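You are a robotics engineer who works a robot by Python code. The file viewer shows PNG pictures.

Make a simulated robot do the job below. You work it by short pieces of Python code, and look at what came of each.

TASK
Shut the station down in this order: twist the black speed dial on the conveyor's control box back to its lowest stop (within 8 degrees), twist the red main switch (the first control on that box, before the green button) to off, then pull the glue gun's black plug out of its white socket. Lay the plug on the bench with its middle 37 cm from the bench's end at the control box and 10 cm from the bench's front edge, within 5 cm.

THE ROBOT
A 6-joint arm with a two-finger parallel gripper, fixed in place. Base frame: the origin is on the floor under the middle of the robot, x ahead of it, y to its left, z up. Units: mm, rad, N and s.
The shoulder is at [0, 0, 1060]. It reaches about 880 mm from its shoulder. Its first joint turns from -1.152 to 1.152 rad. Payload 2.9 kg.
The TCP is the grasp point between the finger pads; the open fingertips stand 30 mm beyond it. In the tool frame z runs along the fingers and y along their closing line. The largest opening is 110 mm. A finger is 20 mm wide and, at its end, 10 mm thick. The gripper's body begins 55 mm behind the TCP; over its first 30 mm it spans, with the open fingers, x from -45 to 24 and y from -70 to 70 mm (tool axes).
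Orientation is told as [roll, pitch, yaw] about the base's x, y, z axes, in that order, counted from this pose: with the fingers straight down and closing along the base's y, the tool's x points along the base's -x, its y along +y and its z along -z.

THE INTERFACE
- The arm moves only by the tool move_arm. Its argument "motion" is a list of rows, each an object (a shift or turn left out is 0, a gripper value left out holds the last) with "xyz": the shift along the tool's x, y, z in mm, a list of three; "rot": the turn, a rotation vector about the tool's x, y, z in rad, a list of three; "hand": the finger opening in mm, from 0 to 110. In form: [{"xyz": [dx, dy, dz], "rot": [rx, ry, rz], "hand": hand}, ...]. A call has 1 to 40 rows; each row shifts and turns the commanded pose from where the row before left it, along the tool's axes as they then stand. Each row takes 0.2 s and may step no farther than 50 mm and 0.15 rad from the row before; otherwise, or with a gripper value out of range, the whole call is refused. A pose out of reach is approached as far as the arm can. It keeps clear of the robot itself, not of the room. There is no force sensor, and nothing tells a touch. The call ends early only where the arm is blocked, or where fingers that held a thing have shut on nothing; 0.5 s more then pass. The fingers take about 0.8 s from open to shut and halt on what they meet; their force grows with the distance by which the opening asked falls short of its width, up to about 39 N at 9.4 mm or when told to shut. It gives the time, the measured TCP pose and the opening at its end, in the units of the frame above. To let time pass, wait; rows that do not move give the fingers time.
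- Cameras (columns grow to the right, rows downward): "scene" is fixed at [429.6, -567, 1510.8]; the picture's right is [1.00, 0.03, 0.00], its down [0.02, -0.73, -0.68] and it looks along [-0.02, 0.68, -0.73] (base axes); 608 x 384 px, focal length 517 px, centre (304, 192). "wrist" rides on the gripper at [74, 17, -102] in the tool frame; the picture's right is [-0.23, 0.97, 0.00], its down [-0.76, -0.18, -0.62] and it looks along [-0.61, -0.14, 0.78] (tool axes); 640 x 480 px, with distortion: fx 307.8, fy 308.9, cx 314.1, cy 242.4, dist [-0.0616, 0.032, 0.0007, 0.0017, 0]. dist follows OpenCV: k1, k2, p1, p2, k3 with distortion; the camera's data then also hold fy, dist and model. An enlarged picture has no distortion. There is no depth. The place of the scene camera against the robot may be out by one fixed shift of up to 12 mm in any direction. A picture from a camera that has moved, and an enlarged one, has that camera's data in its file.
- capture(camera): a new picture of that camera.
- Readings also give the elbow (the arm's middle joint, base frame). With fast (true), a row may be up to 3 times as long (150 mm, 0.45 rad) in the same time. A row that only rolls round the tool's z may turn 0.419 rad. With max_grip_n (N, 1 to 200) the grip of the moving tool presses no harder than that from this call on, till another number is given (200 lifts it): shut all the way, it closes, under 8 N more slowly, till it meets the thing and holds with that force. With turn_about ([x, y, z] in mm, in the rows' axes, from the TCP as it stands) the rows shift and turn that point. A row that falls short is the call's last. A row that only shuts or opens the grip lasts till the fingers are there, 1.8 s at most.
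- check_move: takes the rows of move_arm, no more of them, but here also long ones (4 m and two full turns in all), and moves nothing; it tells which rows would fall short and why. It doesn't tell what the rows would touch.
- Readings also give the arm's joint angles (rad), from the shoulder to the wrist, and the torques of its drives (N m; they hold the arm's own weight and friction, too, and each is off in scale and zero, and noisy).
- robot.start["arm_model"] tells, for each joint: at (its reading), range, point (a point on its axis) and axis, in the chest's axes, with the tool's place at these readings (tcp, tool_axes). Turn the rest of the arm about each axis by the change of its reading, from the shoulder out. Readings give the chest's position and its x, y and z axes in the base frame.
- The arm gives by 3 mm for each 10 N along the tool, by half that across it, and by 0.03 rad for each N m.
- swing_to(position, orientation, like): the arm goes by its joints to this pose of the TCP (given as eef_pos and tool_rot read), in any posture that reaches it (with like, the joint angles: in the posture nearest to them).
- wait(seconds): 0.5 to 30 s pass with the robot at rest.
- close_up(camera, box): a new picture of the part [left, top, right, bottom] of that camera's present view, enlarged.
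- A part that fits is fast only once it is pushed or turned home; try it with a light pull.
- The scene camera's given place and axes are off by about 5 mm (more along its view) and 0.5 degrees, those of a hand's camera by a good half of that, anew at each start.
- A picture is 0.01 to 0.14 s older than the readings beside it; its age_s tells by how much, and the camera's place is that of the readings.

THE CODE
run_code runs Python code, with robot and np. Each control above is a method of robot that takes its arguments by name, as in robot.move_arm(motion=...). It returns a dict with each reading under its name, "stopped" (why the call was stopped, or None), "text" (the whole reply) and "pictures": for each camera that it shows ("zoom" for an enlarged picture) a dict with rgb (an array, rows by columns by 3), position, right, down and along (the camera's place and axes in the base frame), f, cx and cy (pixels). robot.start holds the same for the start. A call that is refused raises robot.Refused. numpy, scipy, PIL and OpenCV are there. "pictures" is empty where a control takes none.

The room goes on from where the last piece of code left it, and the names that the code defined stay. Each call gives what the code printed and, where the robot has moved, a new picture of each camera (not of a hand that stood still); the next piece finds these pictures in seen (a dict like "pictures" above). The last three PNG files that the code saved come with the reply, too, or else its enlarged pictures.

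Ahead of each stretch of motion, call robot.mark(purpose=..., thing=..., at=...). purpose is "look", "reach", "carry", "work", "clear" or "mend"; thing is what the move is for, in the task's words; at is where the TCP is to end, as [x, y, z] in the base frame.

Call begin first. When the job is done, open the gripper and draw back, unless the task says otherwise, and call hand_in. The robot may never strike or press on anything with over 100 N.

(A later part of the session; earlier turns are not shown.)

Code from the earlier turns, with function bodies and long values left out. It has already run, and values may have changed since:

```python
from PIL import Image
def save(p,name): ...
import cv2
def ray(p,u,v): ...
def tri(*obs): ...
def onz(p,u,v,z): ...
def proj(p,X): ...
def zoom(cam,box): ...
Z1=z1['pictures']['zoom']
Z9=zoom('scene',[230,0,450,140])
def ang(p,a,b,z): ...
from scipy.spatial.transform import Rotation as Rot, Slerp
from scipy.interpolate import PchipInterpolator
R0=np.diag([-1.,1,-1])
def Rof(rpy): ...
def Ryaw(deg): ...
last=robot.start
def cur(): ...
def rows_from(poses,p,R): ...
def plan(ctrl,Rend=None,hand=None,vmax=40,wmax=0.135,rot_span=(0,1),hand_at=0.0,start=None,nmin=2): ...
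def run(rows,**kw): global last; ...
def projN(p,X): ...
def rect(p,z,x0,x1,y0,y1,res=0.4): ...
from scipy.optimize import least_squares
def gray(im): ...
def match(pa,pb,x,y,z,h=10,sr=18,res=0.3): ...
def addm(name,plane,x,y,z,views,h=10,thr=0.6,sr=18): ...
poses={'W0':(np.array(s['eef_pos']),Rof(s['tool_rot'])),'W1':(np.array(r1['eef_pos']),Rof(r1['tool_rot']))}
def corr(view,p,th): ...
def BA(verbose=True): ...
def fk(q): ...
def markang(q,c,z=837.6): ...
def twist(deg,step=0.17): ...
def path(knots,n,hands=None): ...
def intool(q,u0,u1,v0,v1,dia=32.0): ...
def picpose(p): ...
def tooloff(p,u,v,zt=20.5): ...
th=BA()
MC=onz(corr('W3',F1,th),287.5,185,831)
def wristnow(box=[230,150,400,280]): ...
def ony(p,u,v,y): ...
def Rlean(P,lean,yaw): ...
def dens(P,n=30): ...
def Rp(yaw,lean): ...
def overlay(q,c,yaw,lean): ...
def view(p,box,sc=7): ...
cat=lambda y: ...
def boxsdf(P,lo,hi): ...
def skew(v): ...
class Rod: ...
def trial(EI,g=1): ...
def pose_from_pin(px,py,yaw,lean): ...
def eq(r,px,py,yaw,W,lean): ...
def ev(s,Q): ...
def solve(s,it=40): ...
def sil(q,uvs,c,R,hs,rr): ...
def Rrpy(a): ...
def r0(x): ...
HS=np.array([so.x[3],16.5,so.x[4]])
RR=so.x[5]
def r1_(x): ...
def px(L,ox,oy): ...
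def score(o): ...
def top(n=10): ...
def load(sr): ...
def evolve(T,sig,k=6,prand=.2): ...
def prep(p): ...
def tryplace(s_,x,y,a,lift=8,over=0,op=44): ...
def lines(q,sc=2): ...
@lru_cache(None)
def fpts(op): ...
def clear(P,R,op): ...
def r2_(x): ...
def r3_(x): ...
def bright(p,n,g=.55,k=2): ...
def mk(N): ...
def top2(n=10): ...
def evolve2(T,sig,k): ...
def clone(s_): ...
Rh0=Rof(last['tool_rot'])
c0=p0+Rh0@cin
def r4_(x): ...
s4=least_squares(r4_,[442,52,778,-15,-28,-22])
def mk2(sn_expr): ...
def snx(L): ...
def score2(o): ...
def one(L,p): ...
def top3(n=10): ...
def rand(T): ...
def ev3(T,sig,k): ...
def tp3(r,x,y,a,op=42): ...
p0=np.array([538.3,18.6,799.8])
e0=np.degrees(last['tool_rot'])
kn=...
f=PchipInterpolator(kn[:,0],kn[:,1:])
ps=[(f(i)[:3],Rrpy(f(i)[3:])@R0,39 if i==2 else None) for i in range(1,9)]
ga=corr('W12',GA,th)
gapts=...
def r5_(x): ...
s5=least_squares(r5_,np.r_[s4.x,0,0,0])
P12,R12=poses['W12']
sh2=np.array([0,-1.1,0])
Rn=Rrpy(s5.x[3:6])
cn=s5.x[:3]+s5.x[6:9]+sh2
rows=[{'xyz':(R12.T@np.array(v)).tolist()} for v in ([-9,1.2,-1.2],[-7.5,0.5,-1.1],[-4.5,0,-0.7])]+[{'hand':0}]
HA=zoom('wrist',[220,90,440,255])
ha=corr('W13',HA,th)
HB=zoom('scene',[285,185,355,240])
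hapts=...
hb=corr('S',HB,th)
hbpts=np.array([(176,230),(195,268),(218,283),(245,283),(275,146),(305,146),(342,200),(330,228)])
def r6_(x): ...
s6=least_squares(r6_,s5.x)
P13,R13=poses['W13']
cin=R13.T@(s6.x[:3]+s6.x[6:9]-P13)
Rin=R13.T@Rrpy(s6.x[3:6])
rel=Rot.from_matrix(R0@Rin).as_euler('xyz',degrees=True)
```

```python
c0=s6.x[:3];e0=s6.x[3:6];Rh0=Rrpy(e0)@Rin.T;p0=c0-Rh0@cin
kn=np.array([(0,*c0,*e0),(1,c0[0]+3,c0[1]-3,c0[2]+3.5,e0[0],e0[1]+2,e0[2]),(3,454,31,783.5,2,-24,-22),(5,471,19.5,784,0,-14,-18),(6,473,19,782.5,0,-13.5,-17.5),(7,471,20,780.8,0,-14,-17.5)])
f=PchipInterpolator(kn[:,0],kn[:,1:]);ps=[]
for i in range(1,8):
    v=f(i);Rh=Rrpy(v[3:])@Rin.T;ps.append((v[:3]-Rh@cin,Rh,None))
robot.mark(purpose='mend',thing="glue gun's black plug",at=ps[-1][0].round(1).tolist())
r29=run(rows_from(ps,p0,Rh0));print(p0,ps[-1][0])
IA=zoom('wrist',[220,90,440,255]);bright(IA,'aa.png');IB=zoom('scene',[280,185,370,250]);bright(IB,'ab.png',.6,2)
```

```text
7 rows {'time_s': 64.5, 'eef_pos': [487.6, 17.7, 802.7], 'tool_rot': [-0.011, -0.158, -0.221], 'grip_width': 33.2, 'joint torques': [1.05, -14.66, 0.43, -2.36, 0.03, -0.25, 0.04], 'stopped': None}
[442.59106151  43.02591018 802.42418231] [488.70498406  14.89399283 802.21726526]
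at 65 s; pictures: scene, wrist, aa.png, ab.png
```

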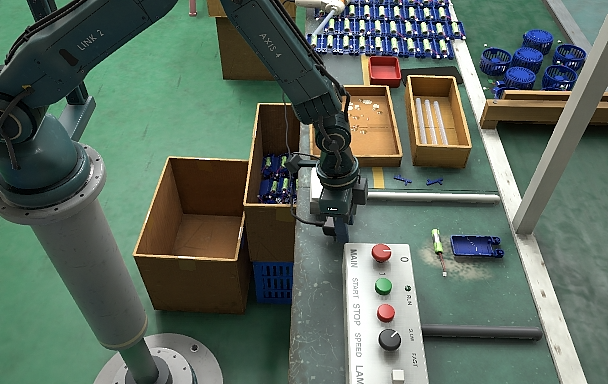

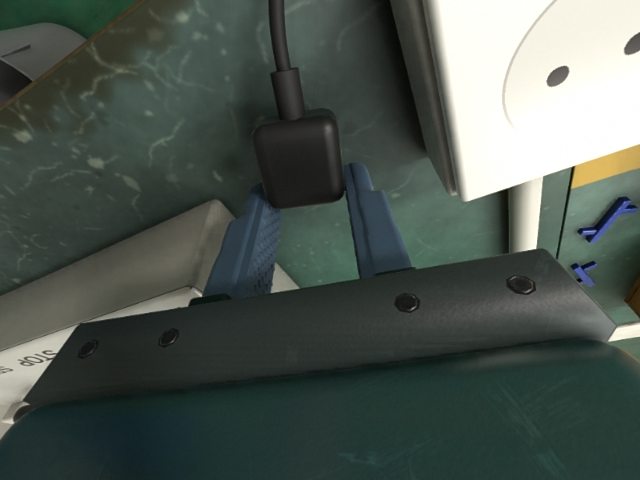

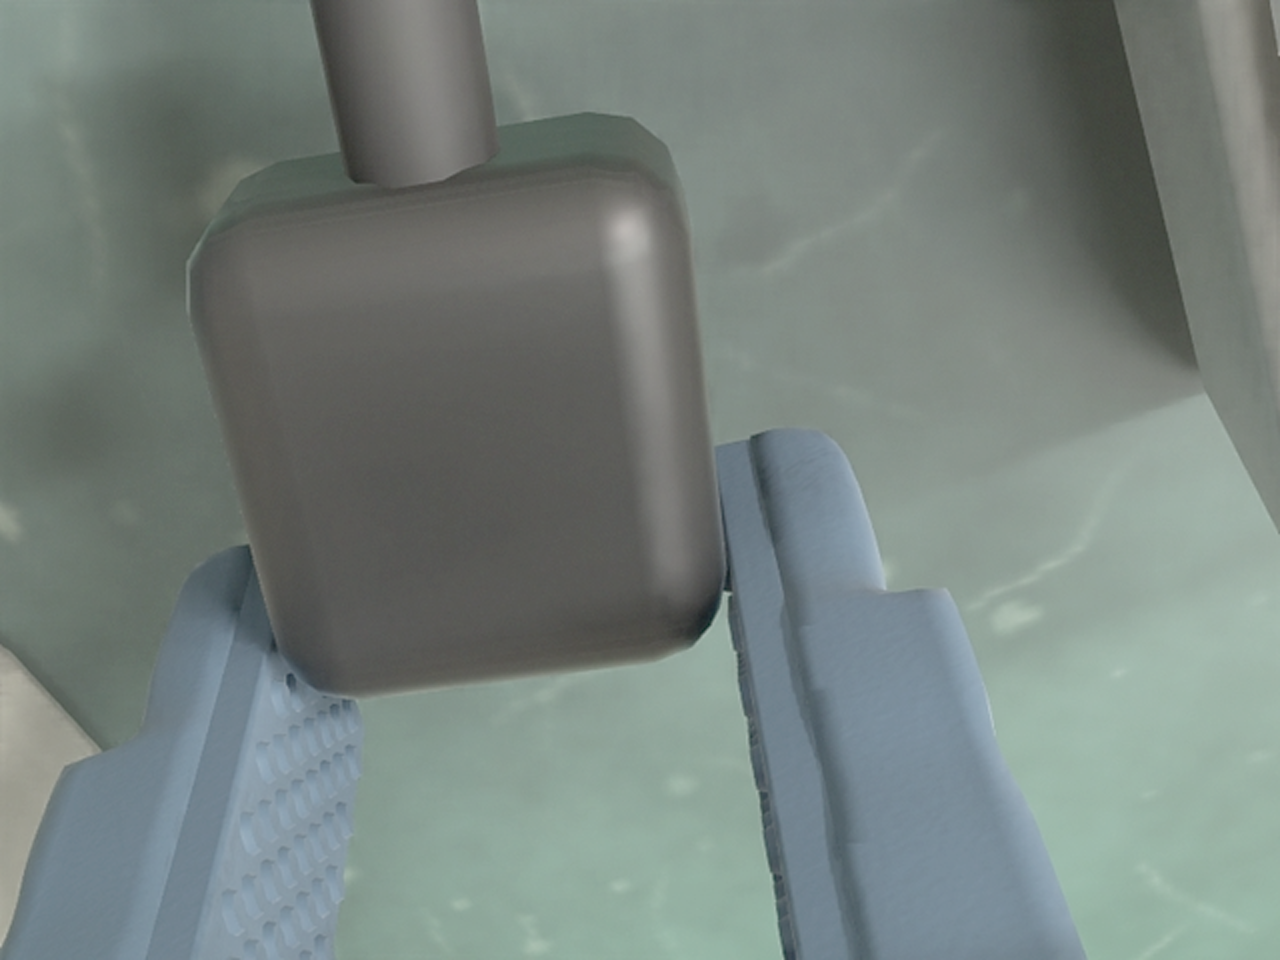

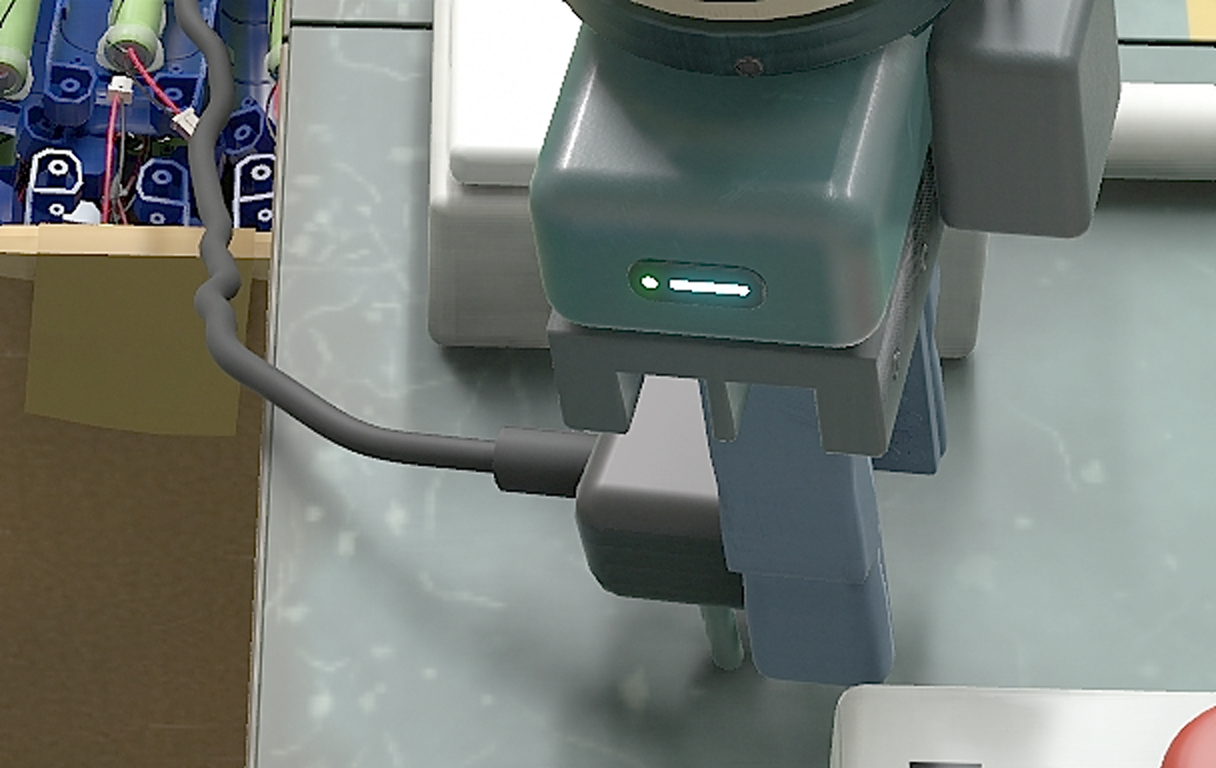

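```python
ib=corr('S',IB,th);print('pin',ony(ib,364,327,10.2),onz(ib,364,327,751.5))
p,R=cur()
r30=run([{'xyz':(R.T@np.array([0,0,-1.2])).tolist()}])
robot.mark(purpose='clear',thing="glue gun's black plug",at=[495,15,900])
r31=run([{'hand':42}])
JA=zoom('scene',[280,185,370,250])
w=robot.wait(seconds=2)
JB=zoom('scene',[280,185,370,250]);JC=zoom('wrist',[180,20,440,250])
```

```text
pin [475.1  10.2 751.5] [475.1  10.2 751.5]
1 rows {'time_s': 65.0, 'eef_pos': [488.0, 17.8, 802.6], 'tool_rot': [-0.011, -0.159, -0.222], 'grip_width': 33.2, 'joint torques': [0.33, -12.07, 0.49, -1.18, 0.1, -0.09, 0.04], 'stopped': None}
1 rows {'time_s': 65.8, 'eef_pos': [487.5, 18.2, 799.0], 'tool_rot': [-0.015, -0.151, -0.219], 'grip_width': 42.1, 'joint torques': [0.65, -14.33, 0.52, -2.35, -0.05, -0.17, 0.01], 'stopped': None}
at 68 s; pictures: scene, wrist, 167_zoom.png, 169_zoom.png, 170_zoom.png
```

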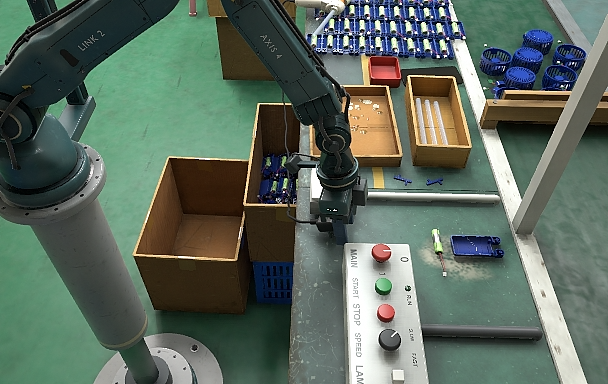

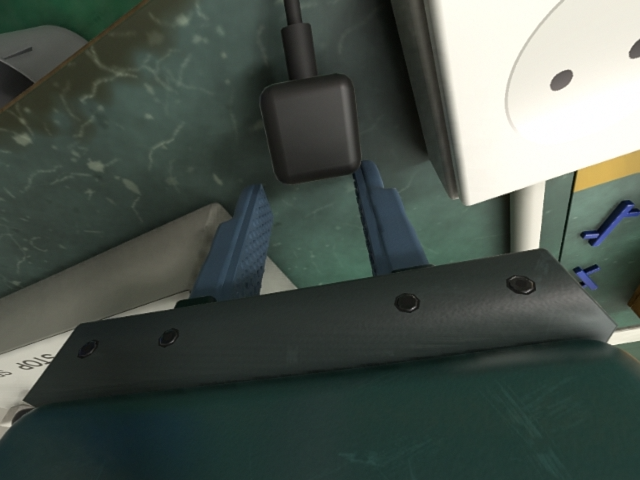

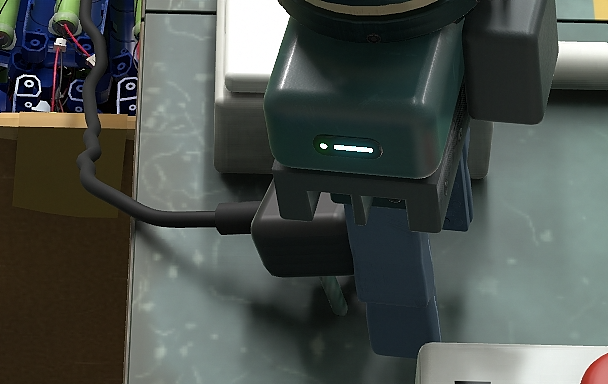

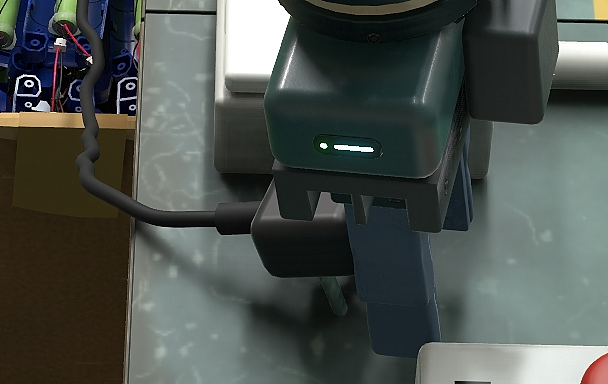

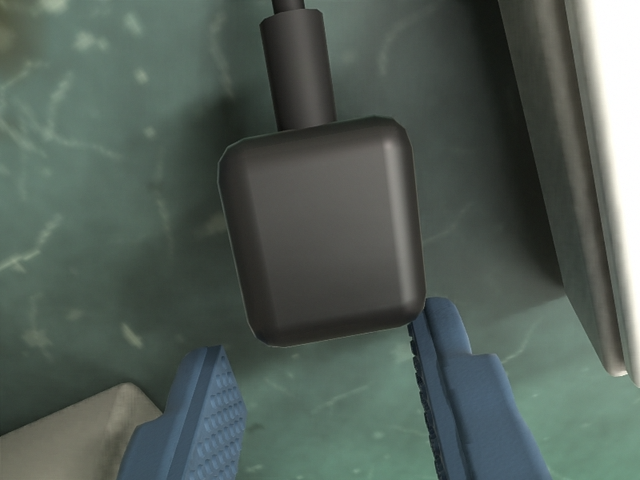

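```python
poses['W14']=picpose(JC);jc=corr('W14',JC,th);jb=corr('S',JB,th)
jcpts=np.array([(218,172),(226,147),(243,138),(272,133),(345,121),(378,116),(400,123),(411,145),(417,200),(423,260),(426,300),(418,320),(380,331),(330,340),(280,347),(256,336),(243,295),(230,235)])
jbpts=np.array([(252,228),(258,250),(270,273),(290,277),(320,276),(348,275),(262,202),(272,183)])
def r7_(x):
    R=Rrpy(x[3:6]);c=x[:3];out=[sil(jc,jcpts,c+x[6:9],R,HS,RR)/.2,sil(jb,jbpts,c,R,HS,RR)/.4,x[6:9]/1.5]
    out.append((projN(jb,c+R@[0,-9.5,-29.4])-np.array([340,309]))/1.5)
    for u,v in np.array([(261,25),(277,120),(324,20),(335,110)]):
        o,d=ray(jc,u,v);n=np.cross(d,R[:,0]);n/=np.linalg.norm(n);out.append([(abs((c+x[6:9]+R@[0,0,2]-o)@n)-5)/.3])
    return np.concatenate(out)
s7=least_squares(r7_,[459,27,779,0,-20,-15,0,0,0]);print(s7.x.round(1),s7.cost)
P14,R14=poses['W14'];print(P14,(R14.T@(s7.x[:3]+s7.x[6:9]-P14)).round(1))
print('edge',onz(jb,134,250,750),onz(jb,130,250,750))
KA=zoom('wrist',[0,0,240,180]);bright(KA,'aa.png',.6,1)
KB=zoom('scene',[280,195,345,245]);bright(KB,'ab.png',.6,2)
```

```text
[461.1  30.8 778.5  -3.7 -21.4 -16.4   0.1   1.5   1.4] 7.061655992030748
[488.90939341  17.32236711 800.48340593] [33.2  8.7 15.7]
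edge [402.2  40.5 750. ] [400.9  40.5 750. ]
at 68 s; pictures: aa.png, ab.png
```

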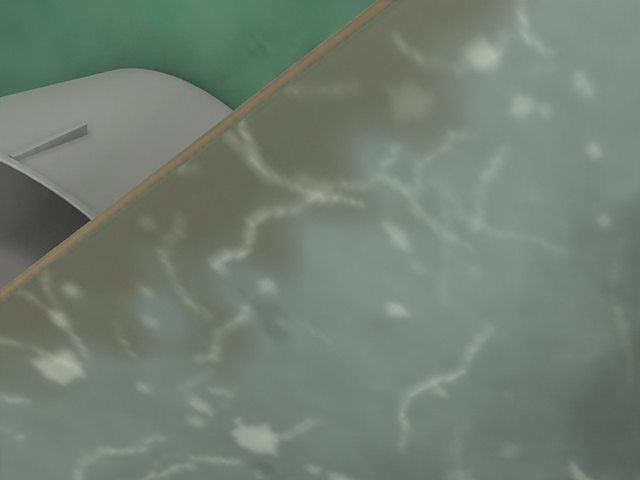

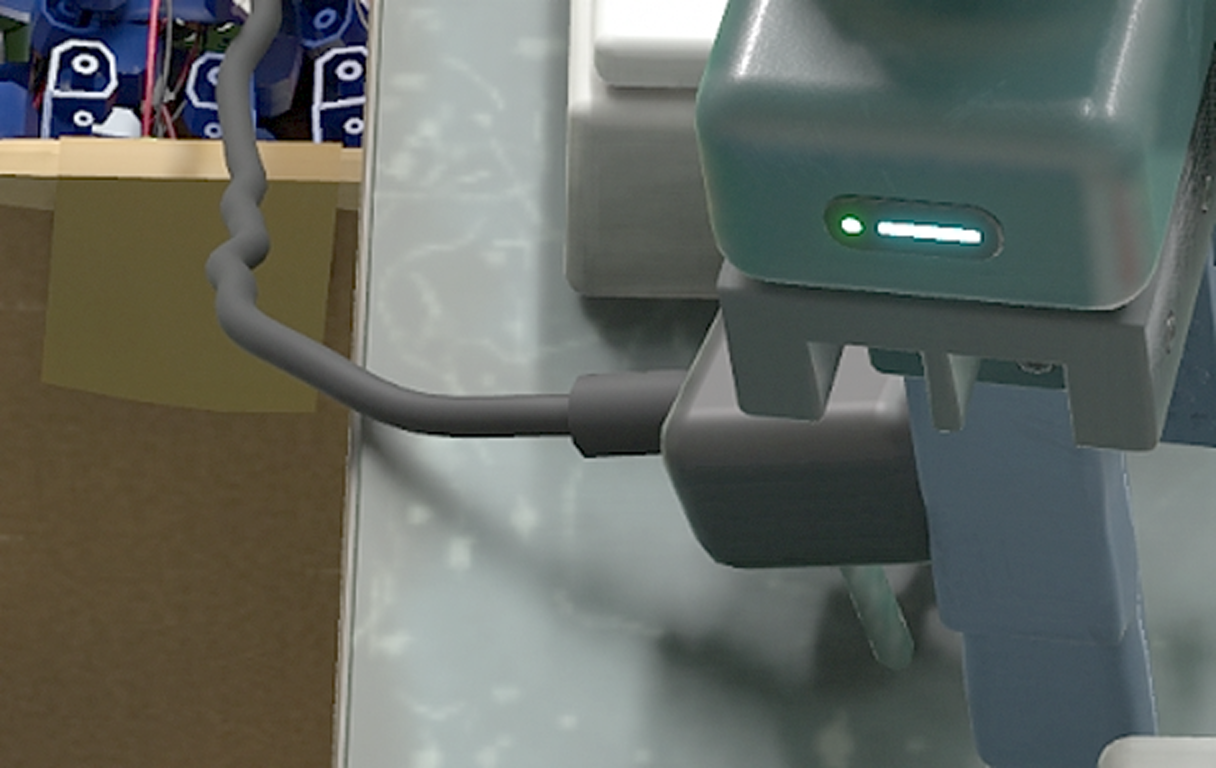

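```python
def shiftof(a,b,box,m=12):
    A=gray(((a['rgb']/255.)**.6*255).astype('uint8'));B=gray(((b['rgb']/255.)**.6*255).astype('uint8'));l,t,r,bt=box
    M=cv2.matchTemplate(B[t-m:bt+m,l-m:r+m],A[t:bt,l:r],cv2.TM_CCOEFF_NORMED);_,sc,_,(i,j)=cv2.minMaxLoc(M)
    sub=lambda a,b,c:(a-c)/(2*(a-2*b+c))
    return round(sc,2),round(i-m+sub(*M[j,i-1:i+2]),2),round(j-m+sub(*M[j-1:j+2,i]),2)
for T in (5,10):
    w=robot.wait(seconds=T);KC_=zoom('scene',[280,195,345,245]);KD=zoom('wrist',[180,20,440,250])
    print(w['time_s'],'scene px (4/mm)',shiftof(KB,KC_,(270,205,460,345)),'wrist px (5.5/mm)',shiftof(JC,KD,(205,20,435,290)),'bench',shiftof(JC,KD,(20,30,190,300)))
```

```text
73.2 scene px (4/mm) (1.0, np.float32(-0.01), np.float32(-0.0)) wrist px (5.5/mm) (1.0, np.float32(0.03), np.float32(0.05)) bench (0.99, np.float32(0.05), np.float32(0.04))
83.2 scene px (4/mm) (1.0, np.float32(-0.01), np.float32(0.0)) wrist px (5.5/mm) (1.0, np.float32(0.02), np.float32(0.06)) bench (0.99, np.float32(0.04), np.float32(0.06))
at 83 s; pictures: scene, wrist, 176_zoom.png, 178_zoom.png, 179_zoom.png
```

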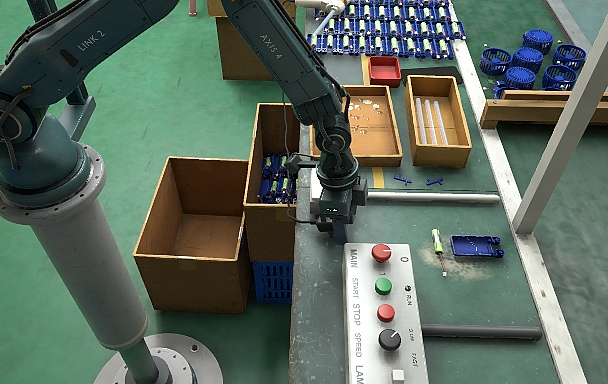

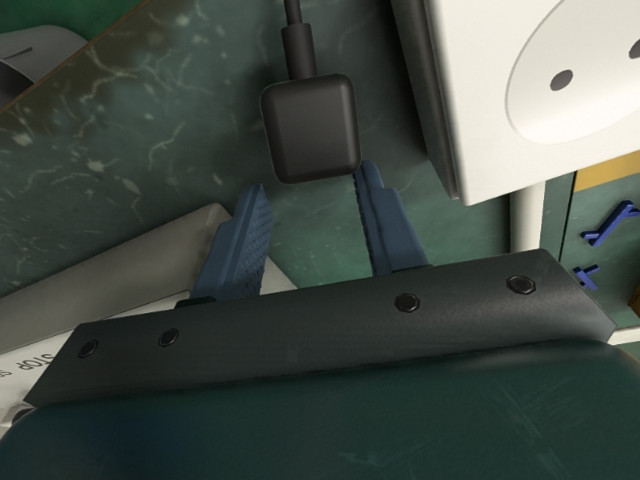

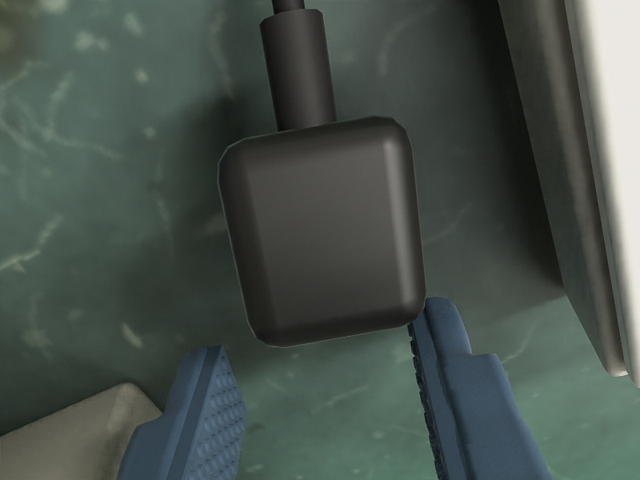

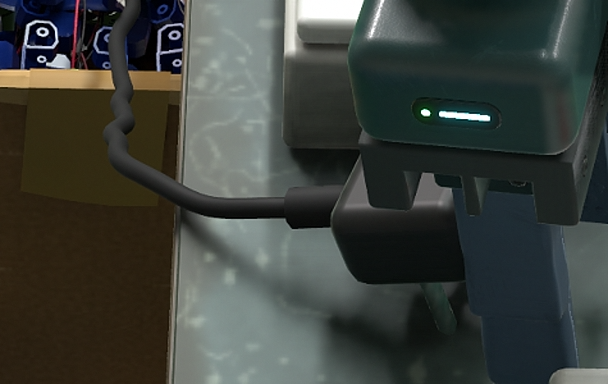

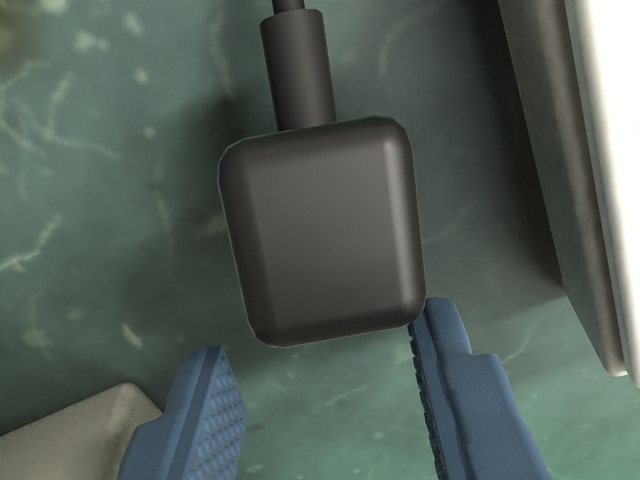

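```python
Rn=Rrpy(s7.x[3:6]);cn14=s7.x[:3]+s7.x[6:9];cn=cn14+sh2
Rg4=Rrpy([-2.5,-9,-17.2])@R0;print('closing axis vs plug y',np.degrees(np.arccos(Rg4[:,1]@Rn[:,1])).round(1))
Pg4=cn14-Rg4@[3,0,22];ax=np.array([Rg4[1,1],-Rg4[0,1],0]);ax/=np.linalg.norm(ax)
d0=(P14-Pg4)@ax;print(Pg4,d0)
ps=[(Pg4+ax*d,Rg4,None) for d in (d0-1,d0-9,10,3,0)]
print([np.round(clear(P+sh2,R,42),1).tolist() for P,R,_ in ps])
assert min(min(clear(P+sh2,R,42)) for P,R,_ in ps)>2.5
robot.mark(purpose='mend',thing="glue gun's black plug",at=Pg4.round(1).tolist())
r32=run(rows_from(ps,P14,R14))
LA=zoom('wrist',[220,110,440,275])
r33=run([{'hand':0}],max_grip_n=12)
LB=zoom('wrist',[220,110,440,275]);LC=zoom('scene',[280,195,345,245]);print(picpose(LB)[0],fk(last['joint angles']))
```

```text
closing axis vs plug y 1.0
[460.9756408   33.37847351 802.0226713 ] 31.480037119020125
[[7.0, 16.1], [4.4, 14.0], [4.3, 10.3], [4.3, 8.3], [4.3, 7.4]]
5 rows {'time_s': 84.7, 'eef_pos': [458.0, 34.4, 802.3], 'tool_rot': [-0.048, -0.16, -0.299], 'grip_width': 42.1, 'joint torques': [0.56, -13.64, 0.59, -2.15, 0.1, -0.2, 0.04], 'stopped': None}
1 rows {'time_s': 86.3, 'eef_pos': [457.9, 34.4, 802.3], 'tool_rot': [-0.043, -0.162, -0.301], 'grip_width': 33.1, 'joint torques': [0.32, -13.73, 0.47, -2.18, 0.15, -0.17, 0.01], 'stopped': None}
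[461.05044278  33.2638934  801.81275723] [458.1  33.7 802.1]
at 86 s; pictures: scene, wrist, 182_zoom.png, 184_zoom.png, 185_zoom.png
```

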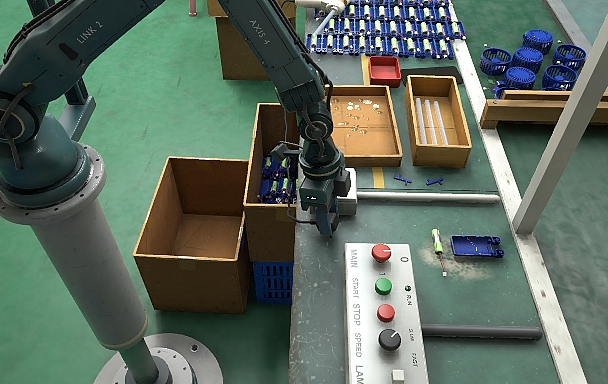

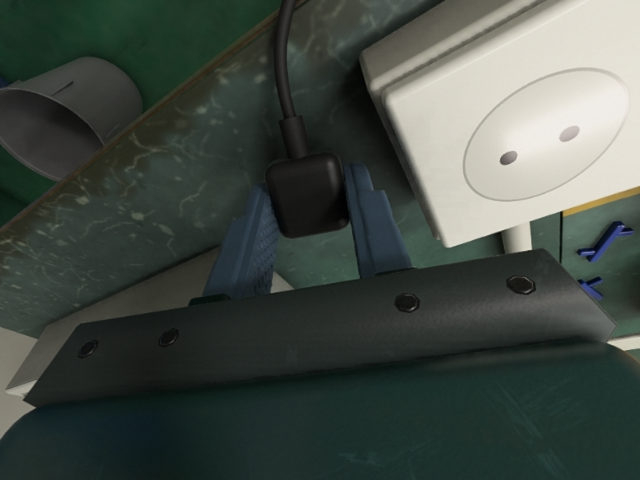

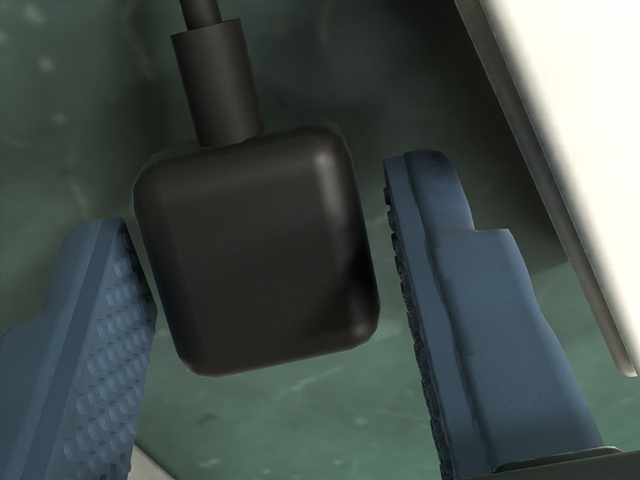

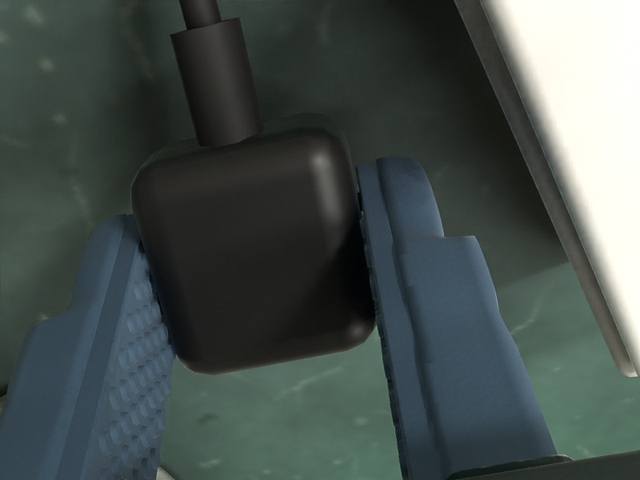

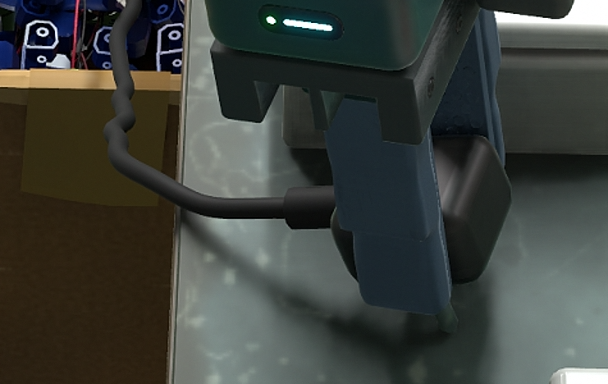

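```python
cin=np.array([3,0,22.]);c0=s7.x[:3];Rh0=Rg4;p0=c0-Rh0@cin;ps=[]
for d,e in [([6,-4,1.6],[-1.5,-8,-17.2]),([14.5,-9.5,1.8],[-0.5,-6.7,-17]),([12.5,-8,1.0],[-0.5,-6.7,-17]),([10,-6,0.5],[-0.5,-6.7,-17])]:
    Rh=Rrpy(e)@R0;ps.append((c0+d-Rh@cin,Rh,None))
robot.mark(purpose='mend',thing="glue gun's black plug",at=ps[-1][0].round(1).tolist())
r34=run(rows_from(ps,p0,Rh0));w=robot.wait(seconds=1);print(w['eef_pos'],w['joint torques'],fk(w['joint angles']))
MA=zoom('wrist',[220,110,440,275]);MB=zoom('scene',[280,195,345,245]);print(picpose(MA)[0]);bright(MB,'ab.png',.6,2)
```

```text
4 rows {'time_s': 87.5, 'eef_pos': [469.9, 27.2, 802.6], 'tool_rot': [-0.014, -0.122, -0.297], 'grip_width': 33.1, 'joint torques': [0.33, -14.65, 0.55, -2.26, 0.14, -0.2, 0.06], 'stopped': None}
[469.9, 27.3, 802.6] [0.53, -14.26, 0.45, -2.6, 0.08, -0.17, 0.04] [469.8  26.4 803.4]
[472.6838028   26.04946809 803.97833844]
at 89 s; pictures: scene, wrist, ab.png
```

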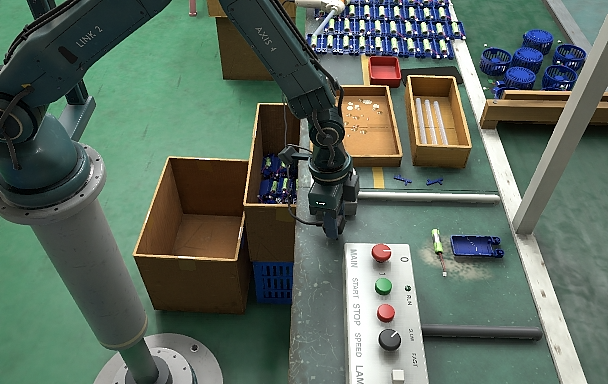

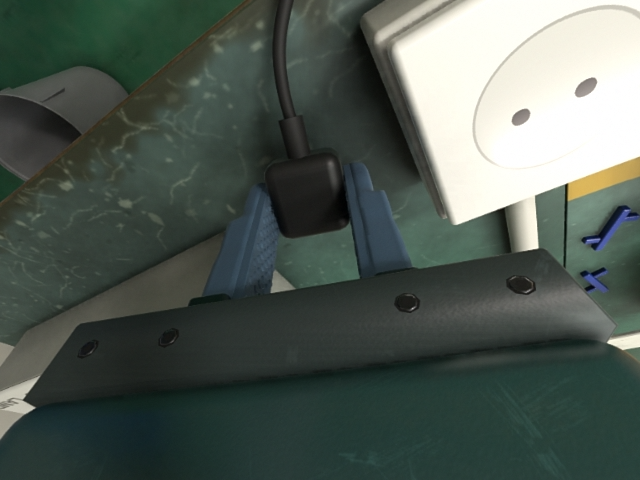

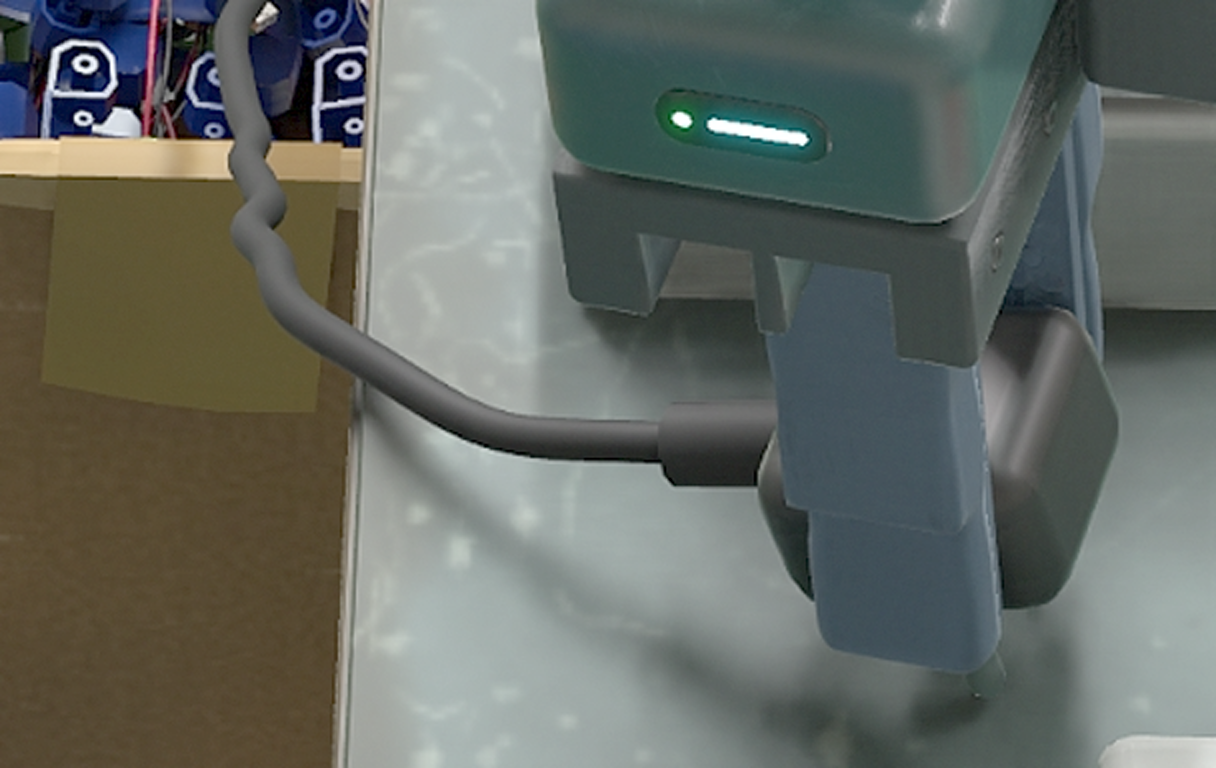

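```python
robot.mark(purpose='clear',thing="glue gun's black plug",at=[458,30,930])
r35=run([{'hand':46}])
NA=zoom('scene',[280,195,345,245])
w=robot.wait(seconds=2)
NB=zoom('scene',[280,195,345,245]);NC=zoom('wrist',[180,50,440,270])
```

```text
1 rows {'time_s': 89.3, 'eef_pos': [469.9, 27.0, 802.7], 'tool_rot': [-0.004, -0.119, -0.298], 'grip_width': 46.5, 'joint torques': [0.57, -14.42, 0.57, -2.42, 0.03, -0.16, 0.02], 'stopped': None}
at 91 s; pictures: scene, wrist, 193_zoom.png, 195_zoom.png, 196_zoom.png
```

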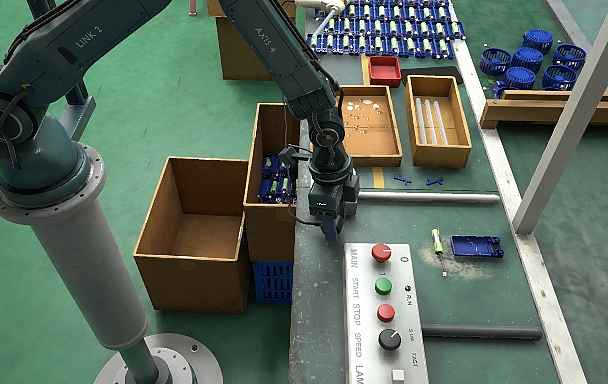

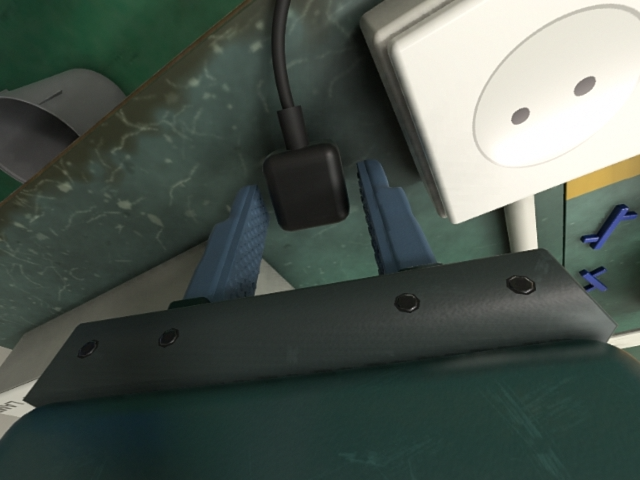

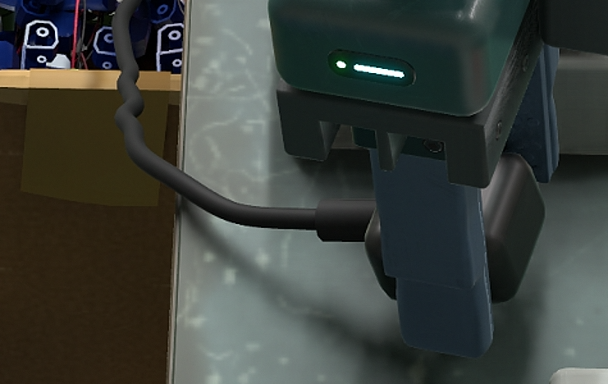

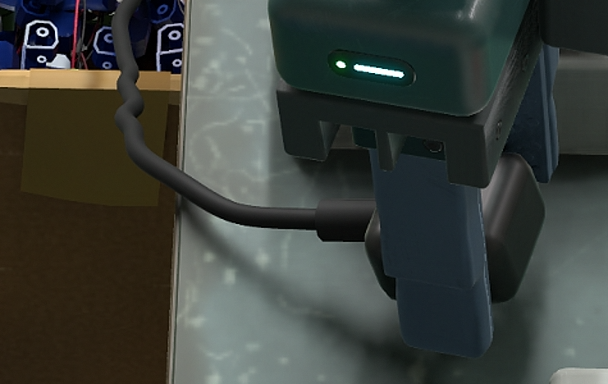

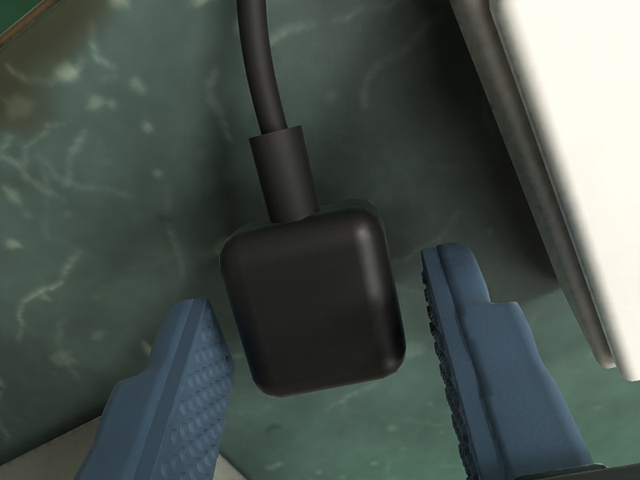

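```python
r36=run(plan([[468,27.5,850],[458,30,950]],hand=80,hand_at=0.35,vmax=36))
OA=zoom('scene',[290,200,360,250])
w=robot.wait(seconds=4)
OB=zoom('scene',[290,200,360,250]);print(shiftof(OA,OB,(220,100,460,300)));bright(OB,'aa.png',.55)
OC=zoom('scene',[320,230,450,384]);oc=corr('S',OC,th);print('dial',markang(oc,[543.8,-228]),'main',markang(oc,MC))
OD=zoom('scene',[230,0,450,140])
Image.fromarray(np.vstack([np.hstack([Z1['rgb'],OC['rgb']]),np.hstack([Z9['rgb'],OD['rgb']])]).astype('uint8')).save('cmp.png')
```

```text
5 rows {'time_s': 92.8, 'eef_pos': [458.7, 30.5, 951.5], 'tool_rot': [-0.006, -0.121, -0.296], 'grip_width': 80.5, 'joint torques': [0.48, -12.27, 0.55, -3.69, 0.12, -0.07, 0.02], 'stopped': None}
(1.0, np.float32(0.0), np.float32(-0.0))
dial (np.float64(44.6), np.float64(41.8), 2153) main (np.float64(1.1), np.float64(-3.6), 2201)
at 97 s; pictures: scene, wrist, aa.png, cmp.png
```

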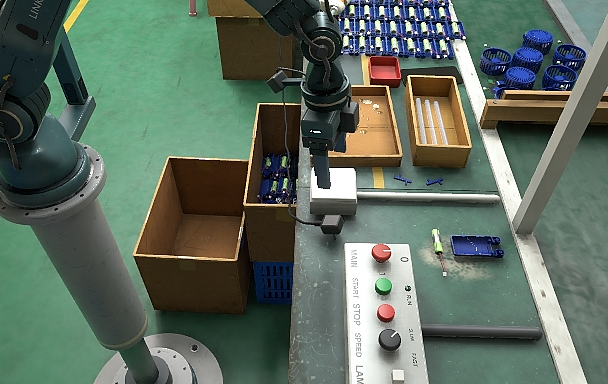

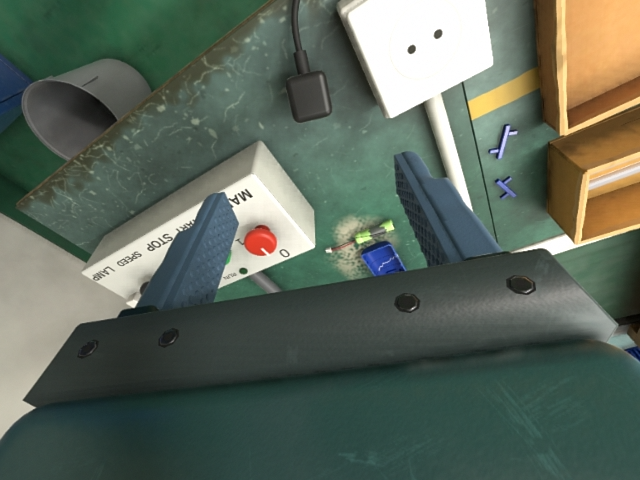

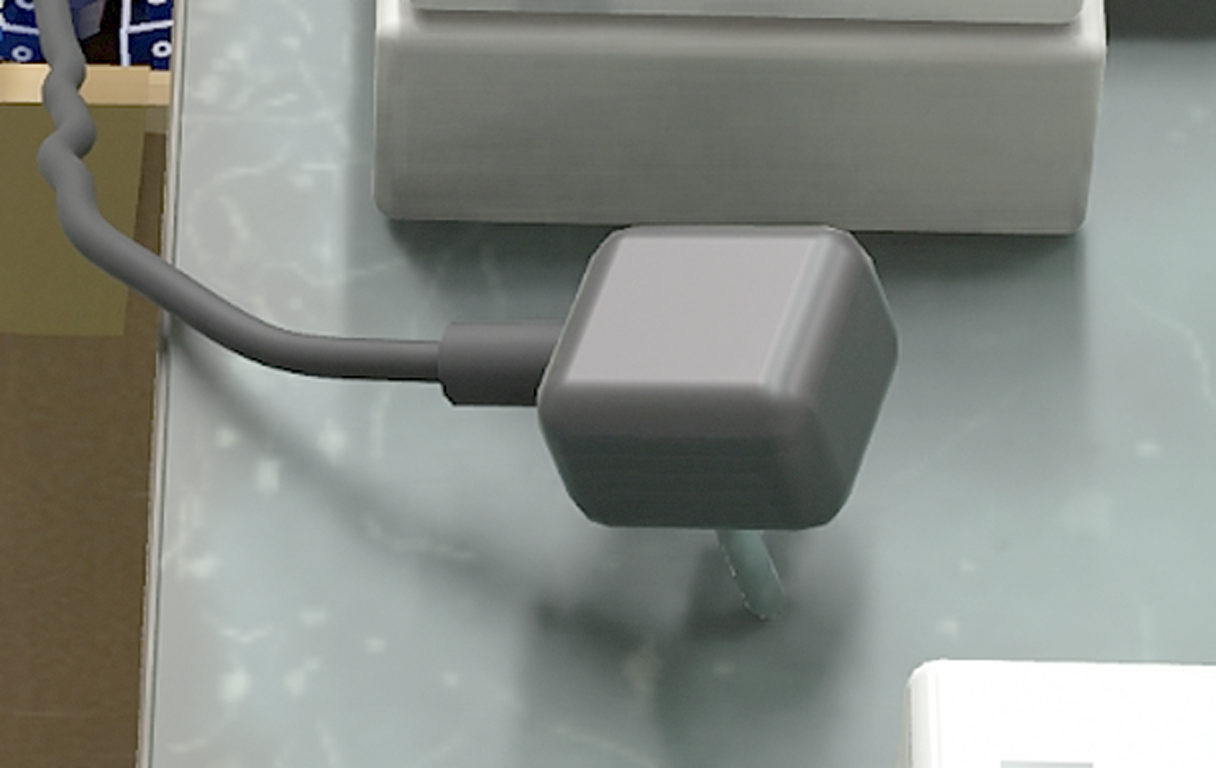

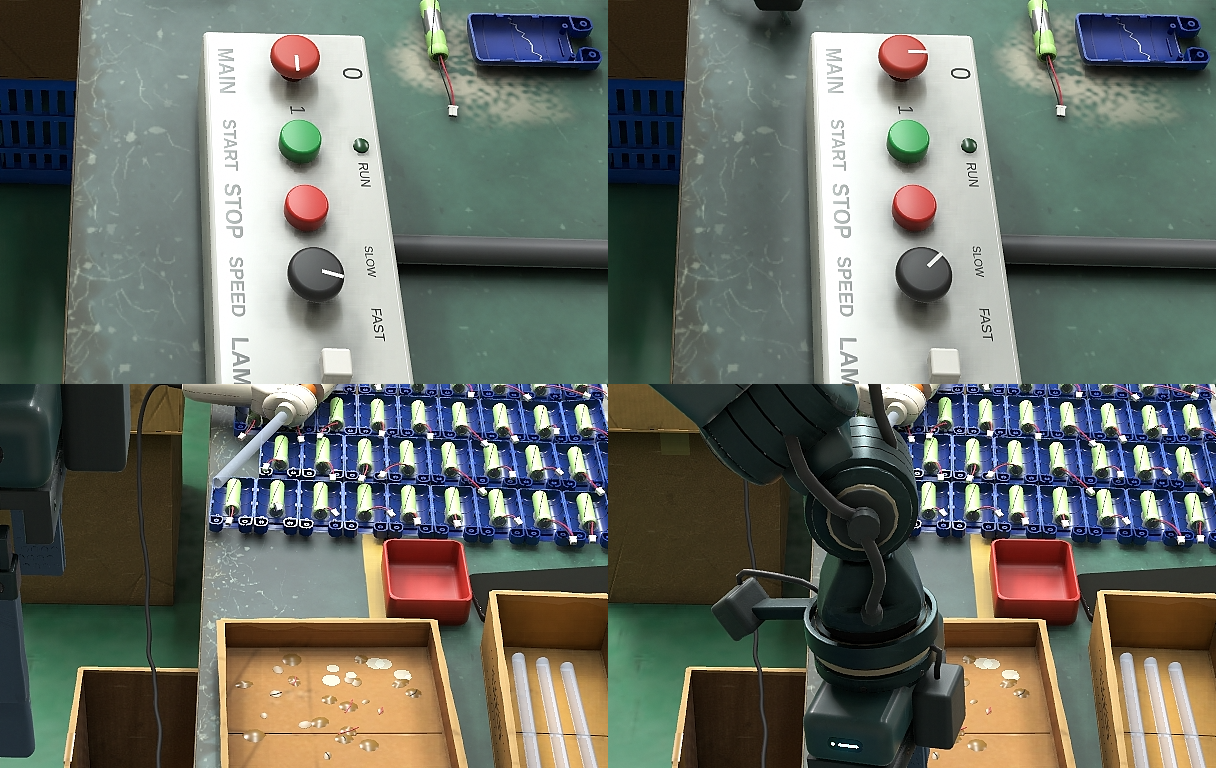

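```python
ob=corr('S',OB,th);obpts=np.array([(537,405),(555,340),(595,255),(625,228),(720,227),(835,227),(868,260),(897,345),(880,400),(850,490),(815,529),(700,528),(610,526),(575,505),(552,450)])/2
so_=least_squares(lambda x:np.r_[sil(ob,obpts,x[:3],Rrpy(x[3:]),HS,RR)/.3,(projN(ob,x[:3]+Rrpy(x[3:])@[0,-9.5,-29.4])-[383,302])/1.5,((x[:3]+Rrpy(x[3:])@[0,9.5,-29.4])[2]-751.5)/.3],[469,25,779,0,-19,-16])
poses['W15']=picpose(seen['wrist']);wl=corr('W15',seen['wrist'],th);cor=onz(wl,18,207,750);pw=onz(wl,309,95,779)
print(so_.x.round(1),'corner',cor,'plug by wrist',pw)
for c in (so_.x,pw): print('from end',round(c[1]+349,1),'from front',round(c[0]-402,1),'error',round(float(np.hypot(c[0]-502,c[1]-21)),1))
```

```text
[468.6  24.8 779.3   0.1 -19.4 -16.1] corner [ 404.8 -344.7  750. ] plug by wrist [467.7  27.1 779. ]
from end 373.8 from front 66.6 error 33.6
from end 376.1 from front 65.7 error 34.8
at 97 s; pictures: none, as the robot has not moved
```

Request:
hand_in()

```text
Handed in.
```

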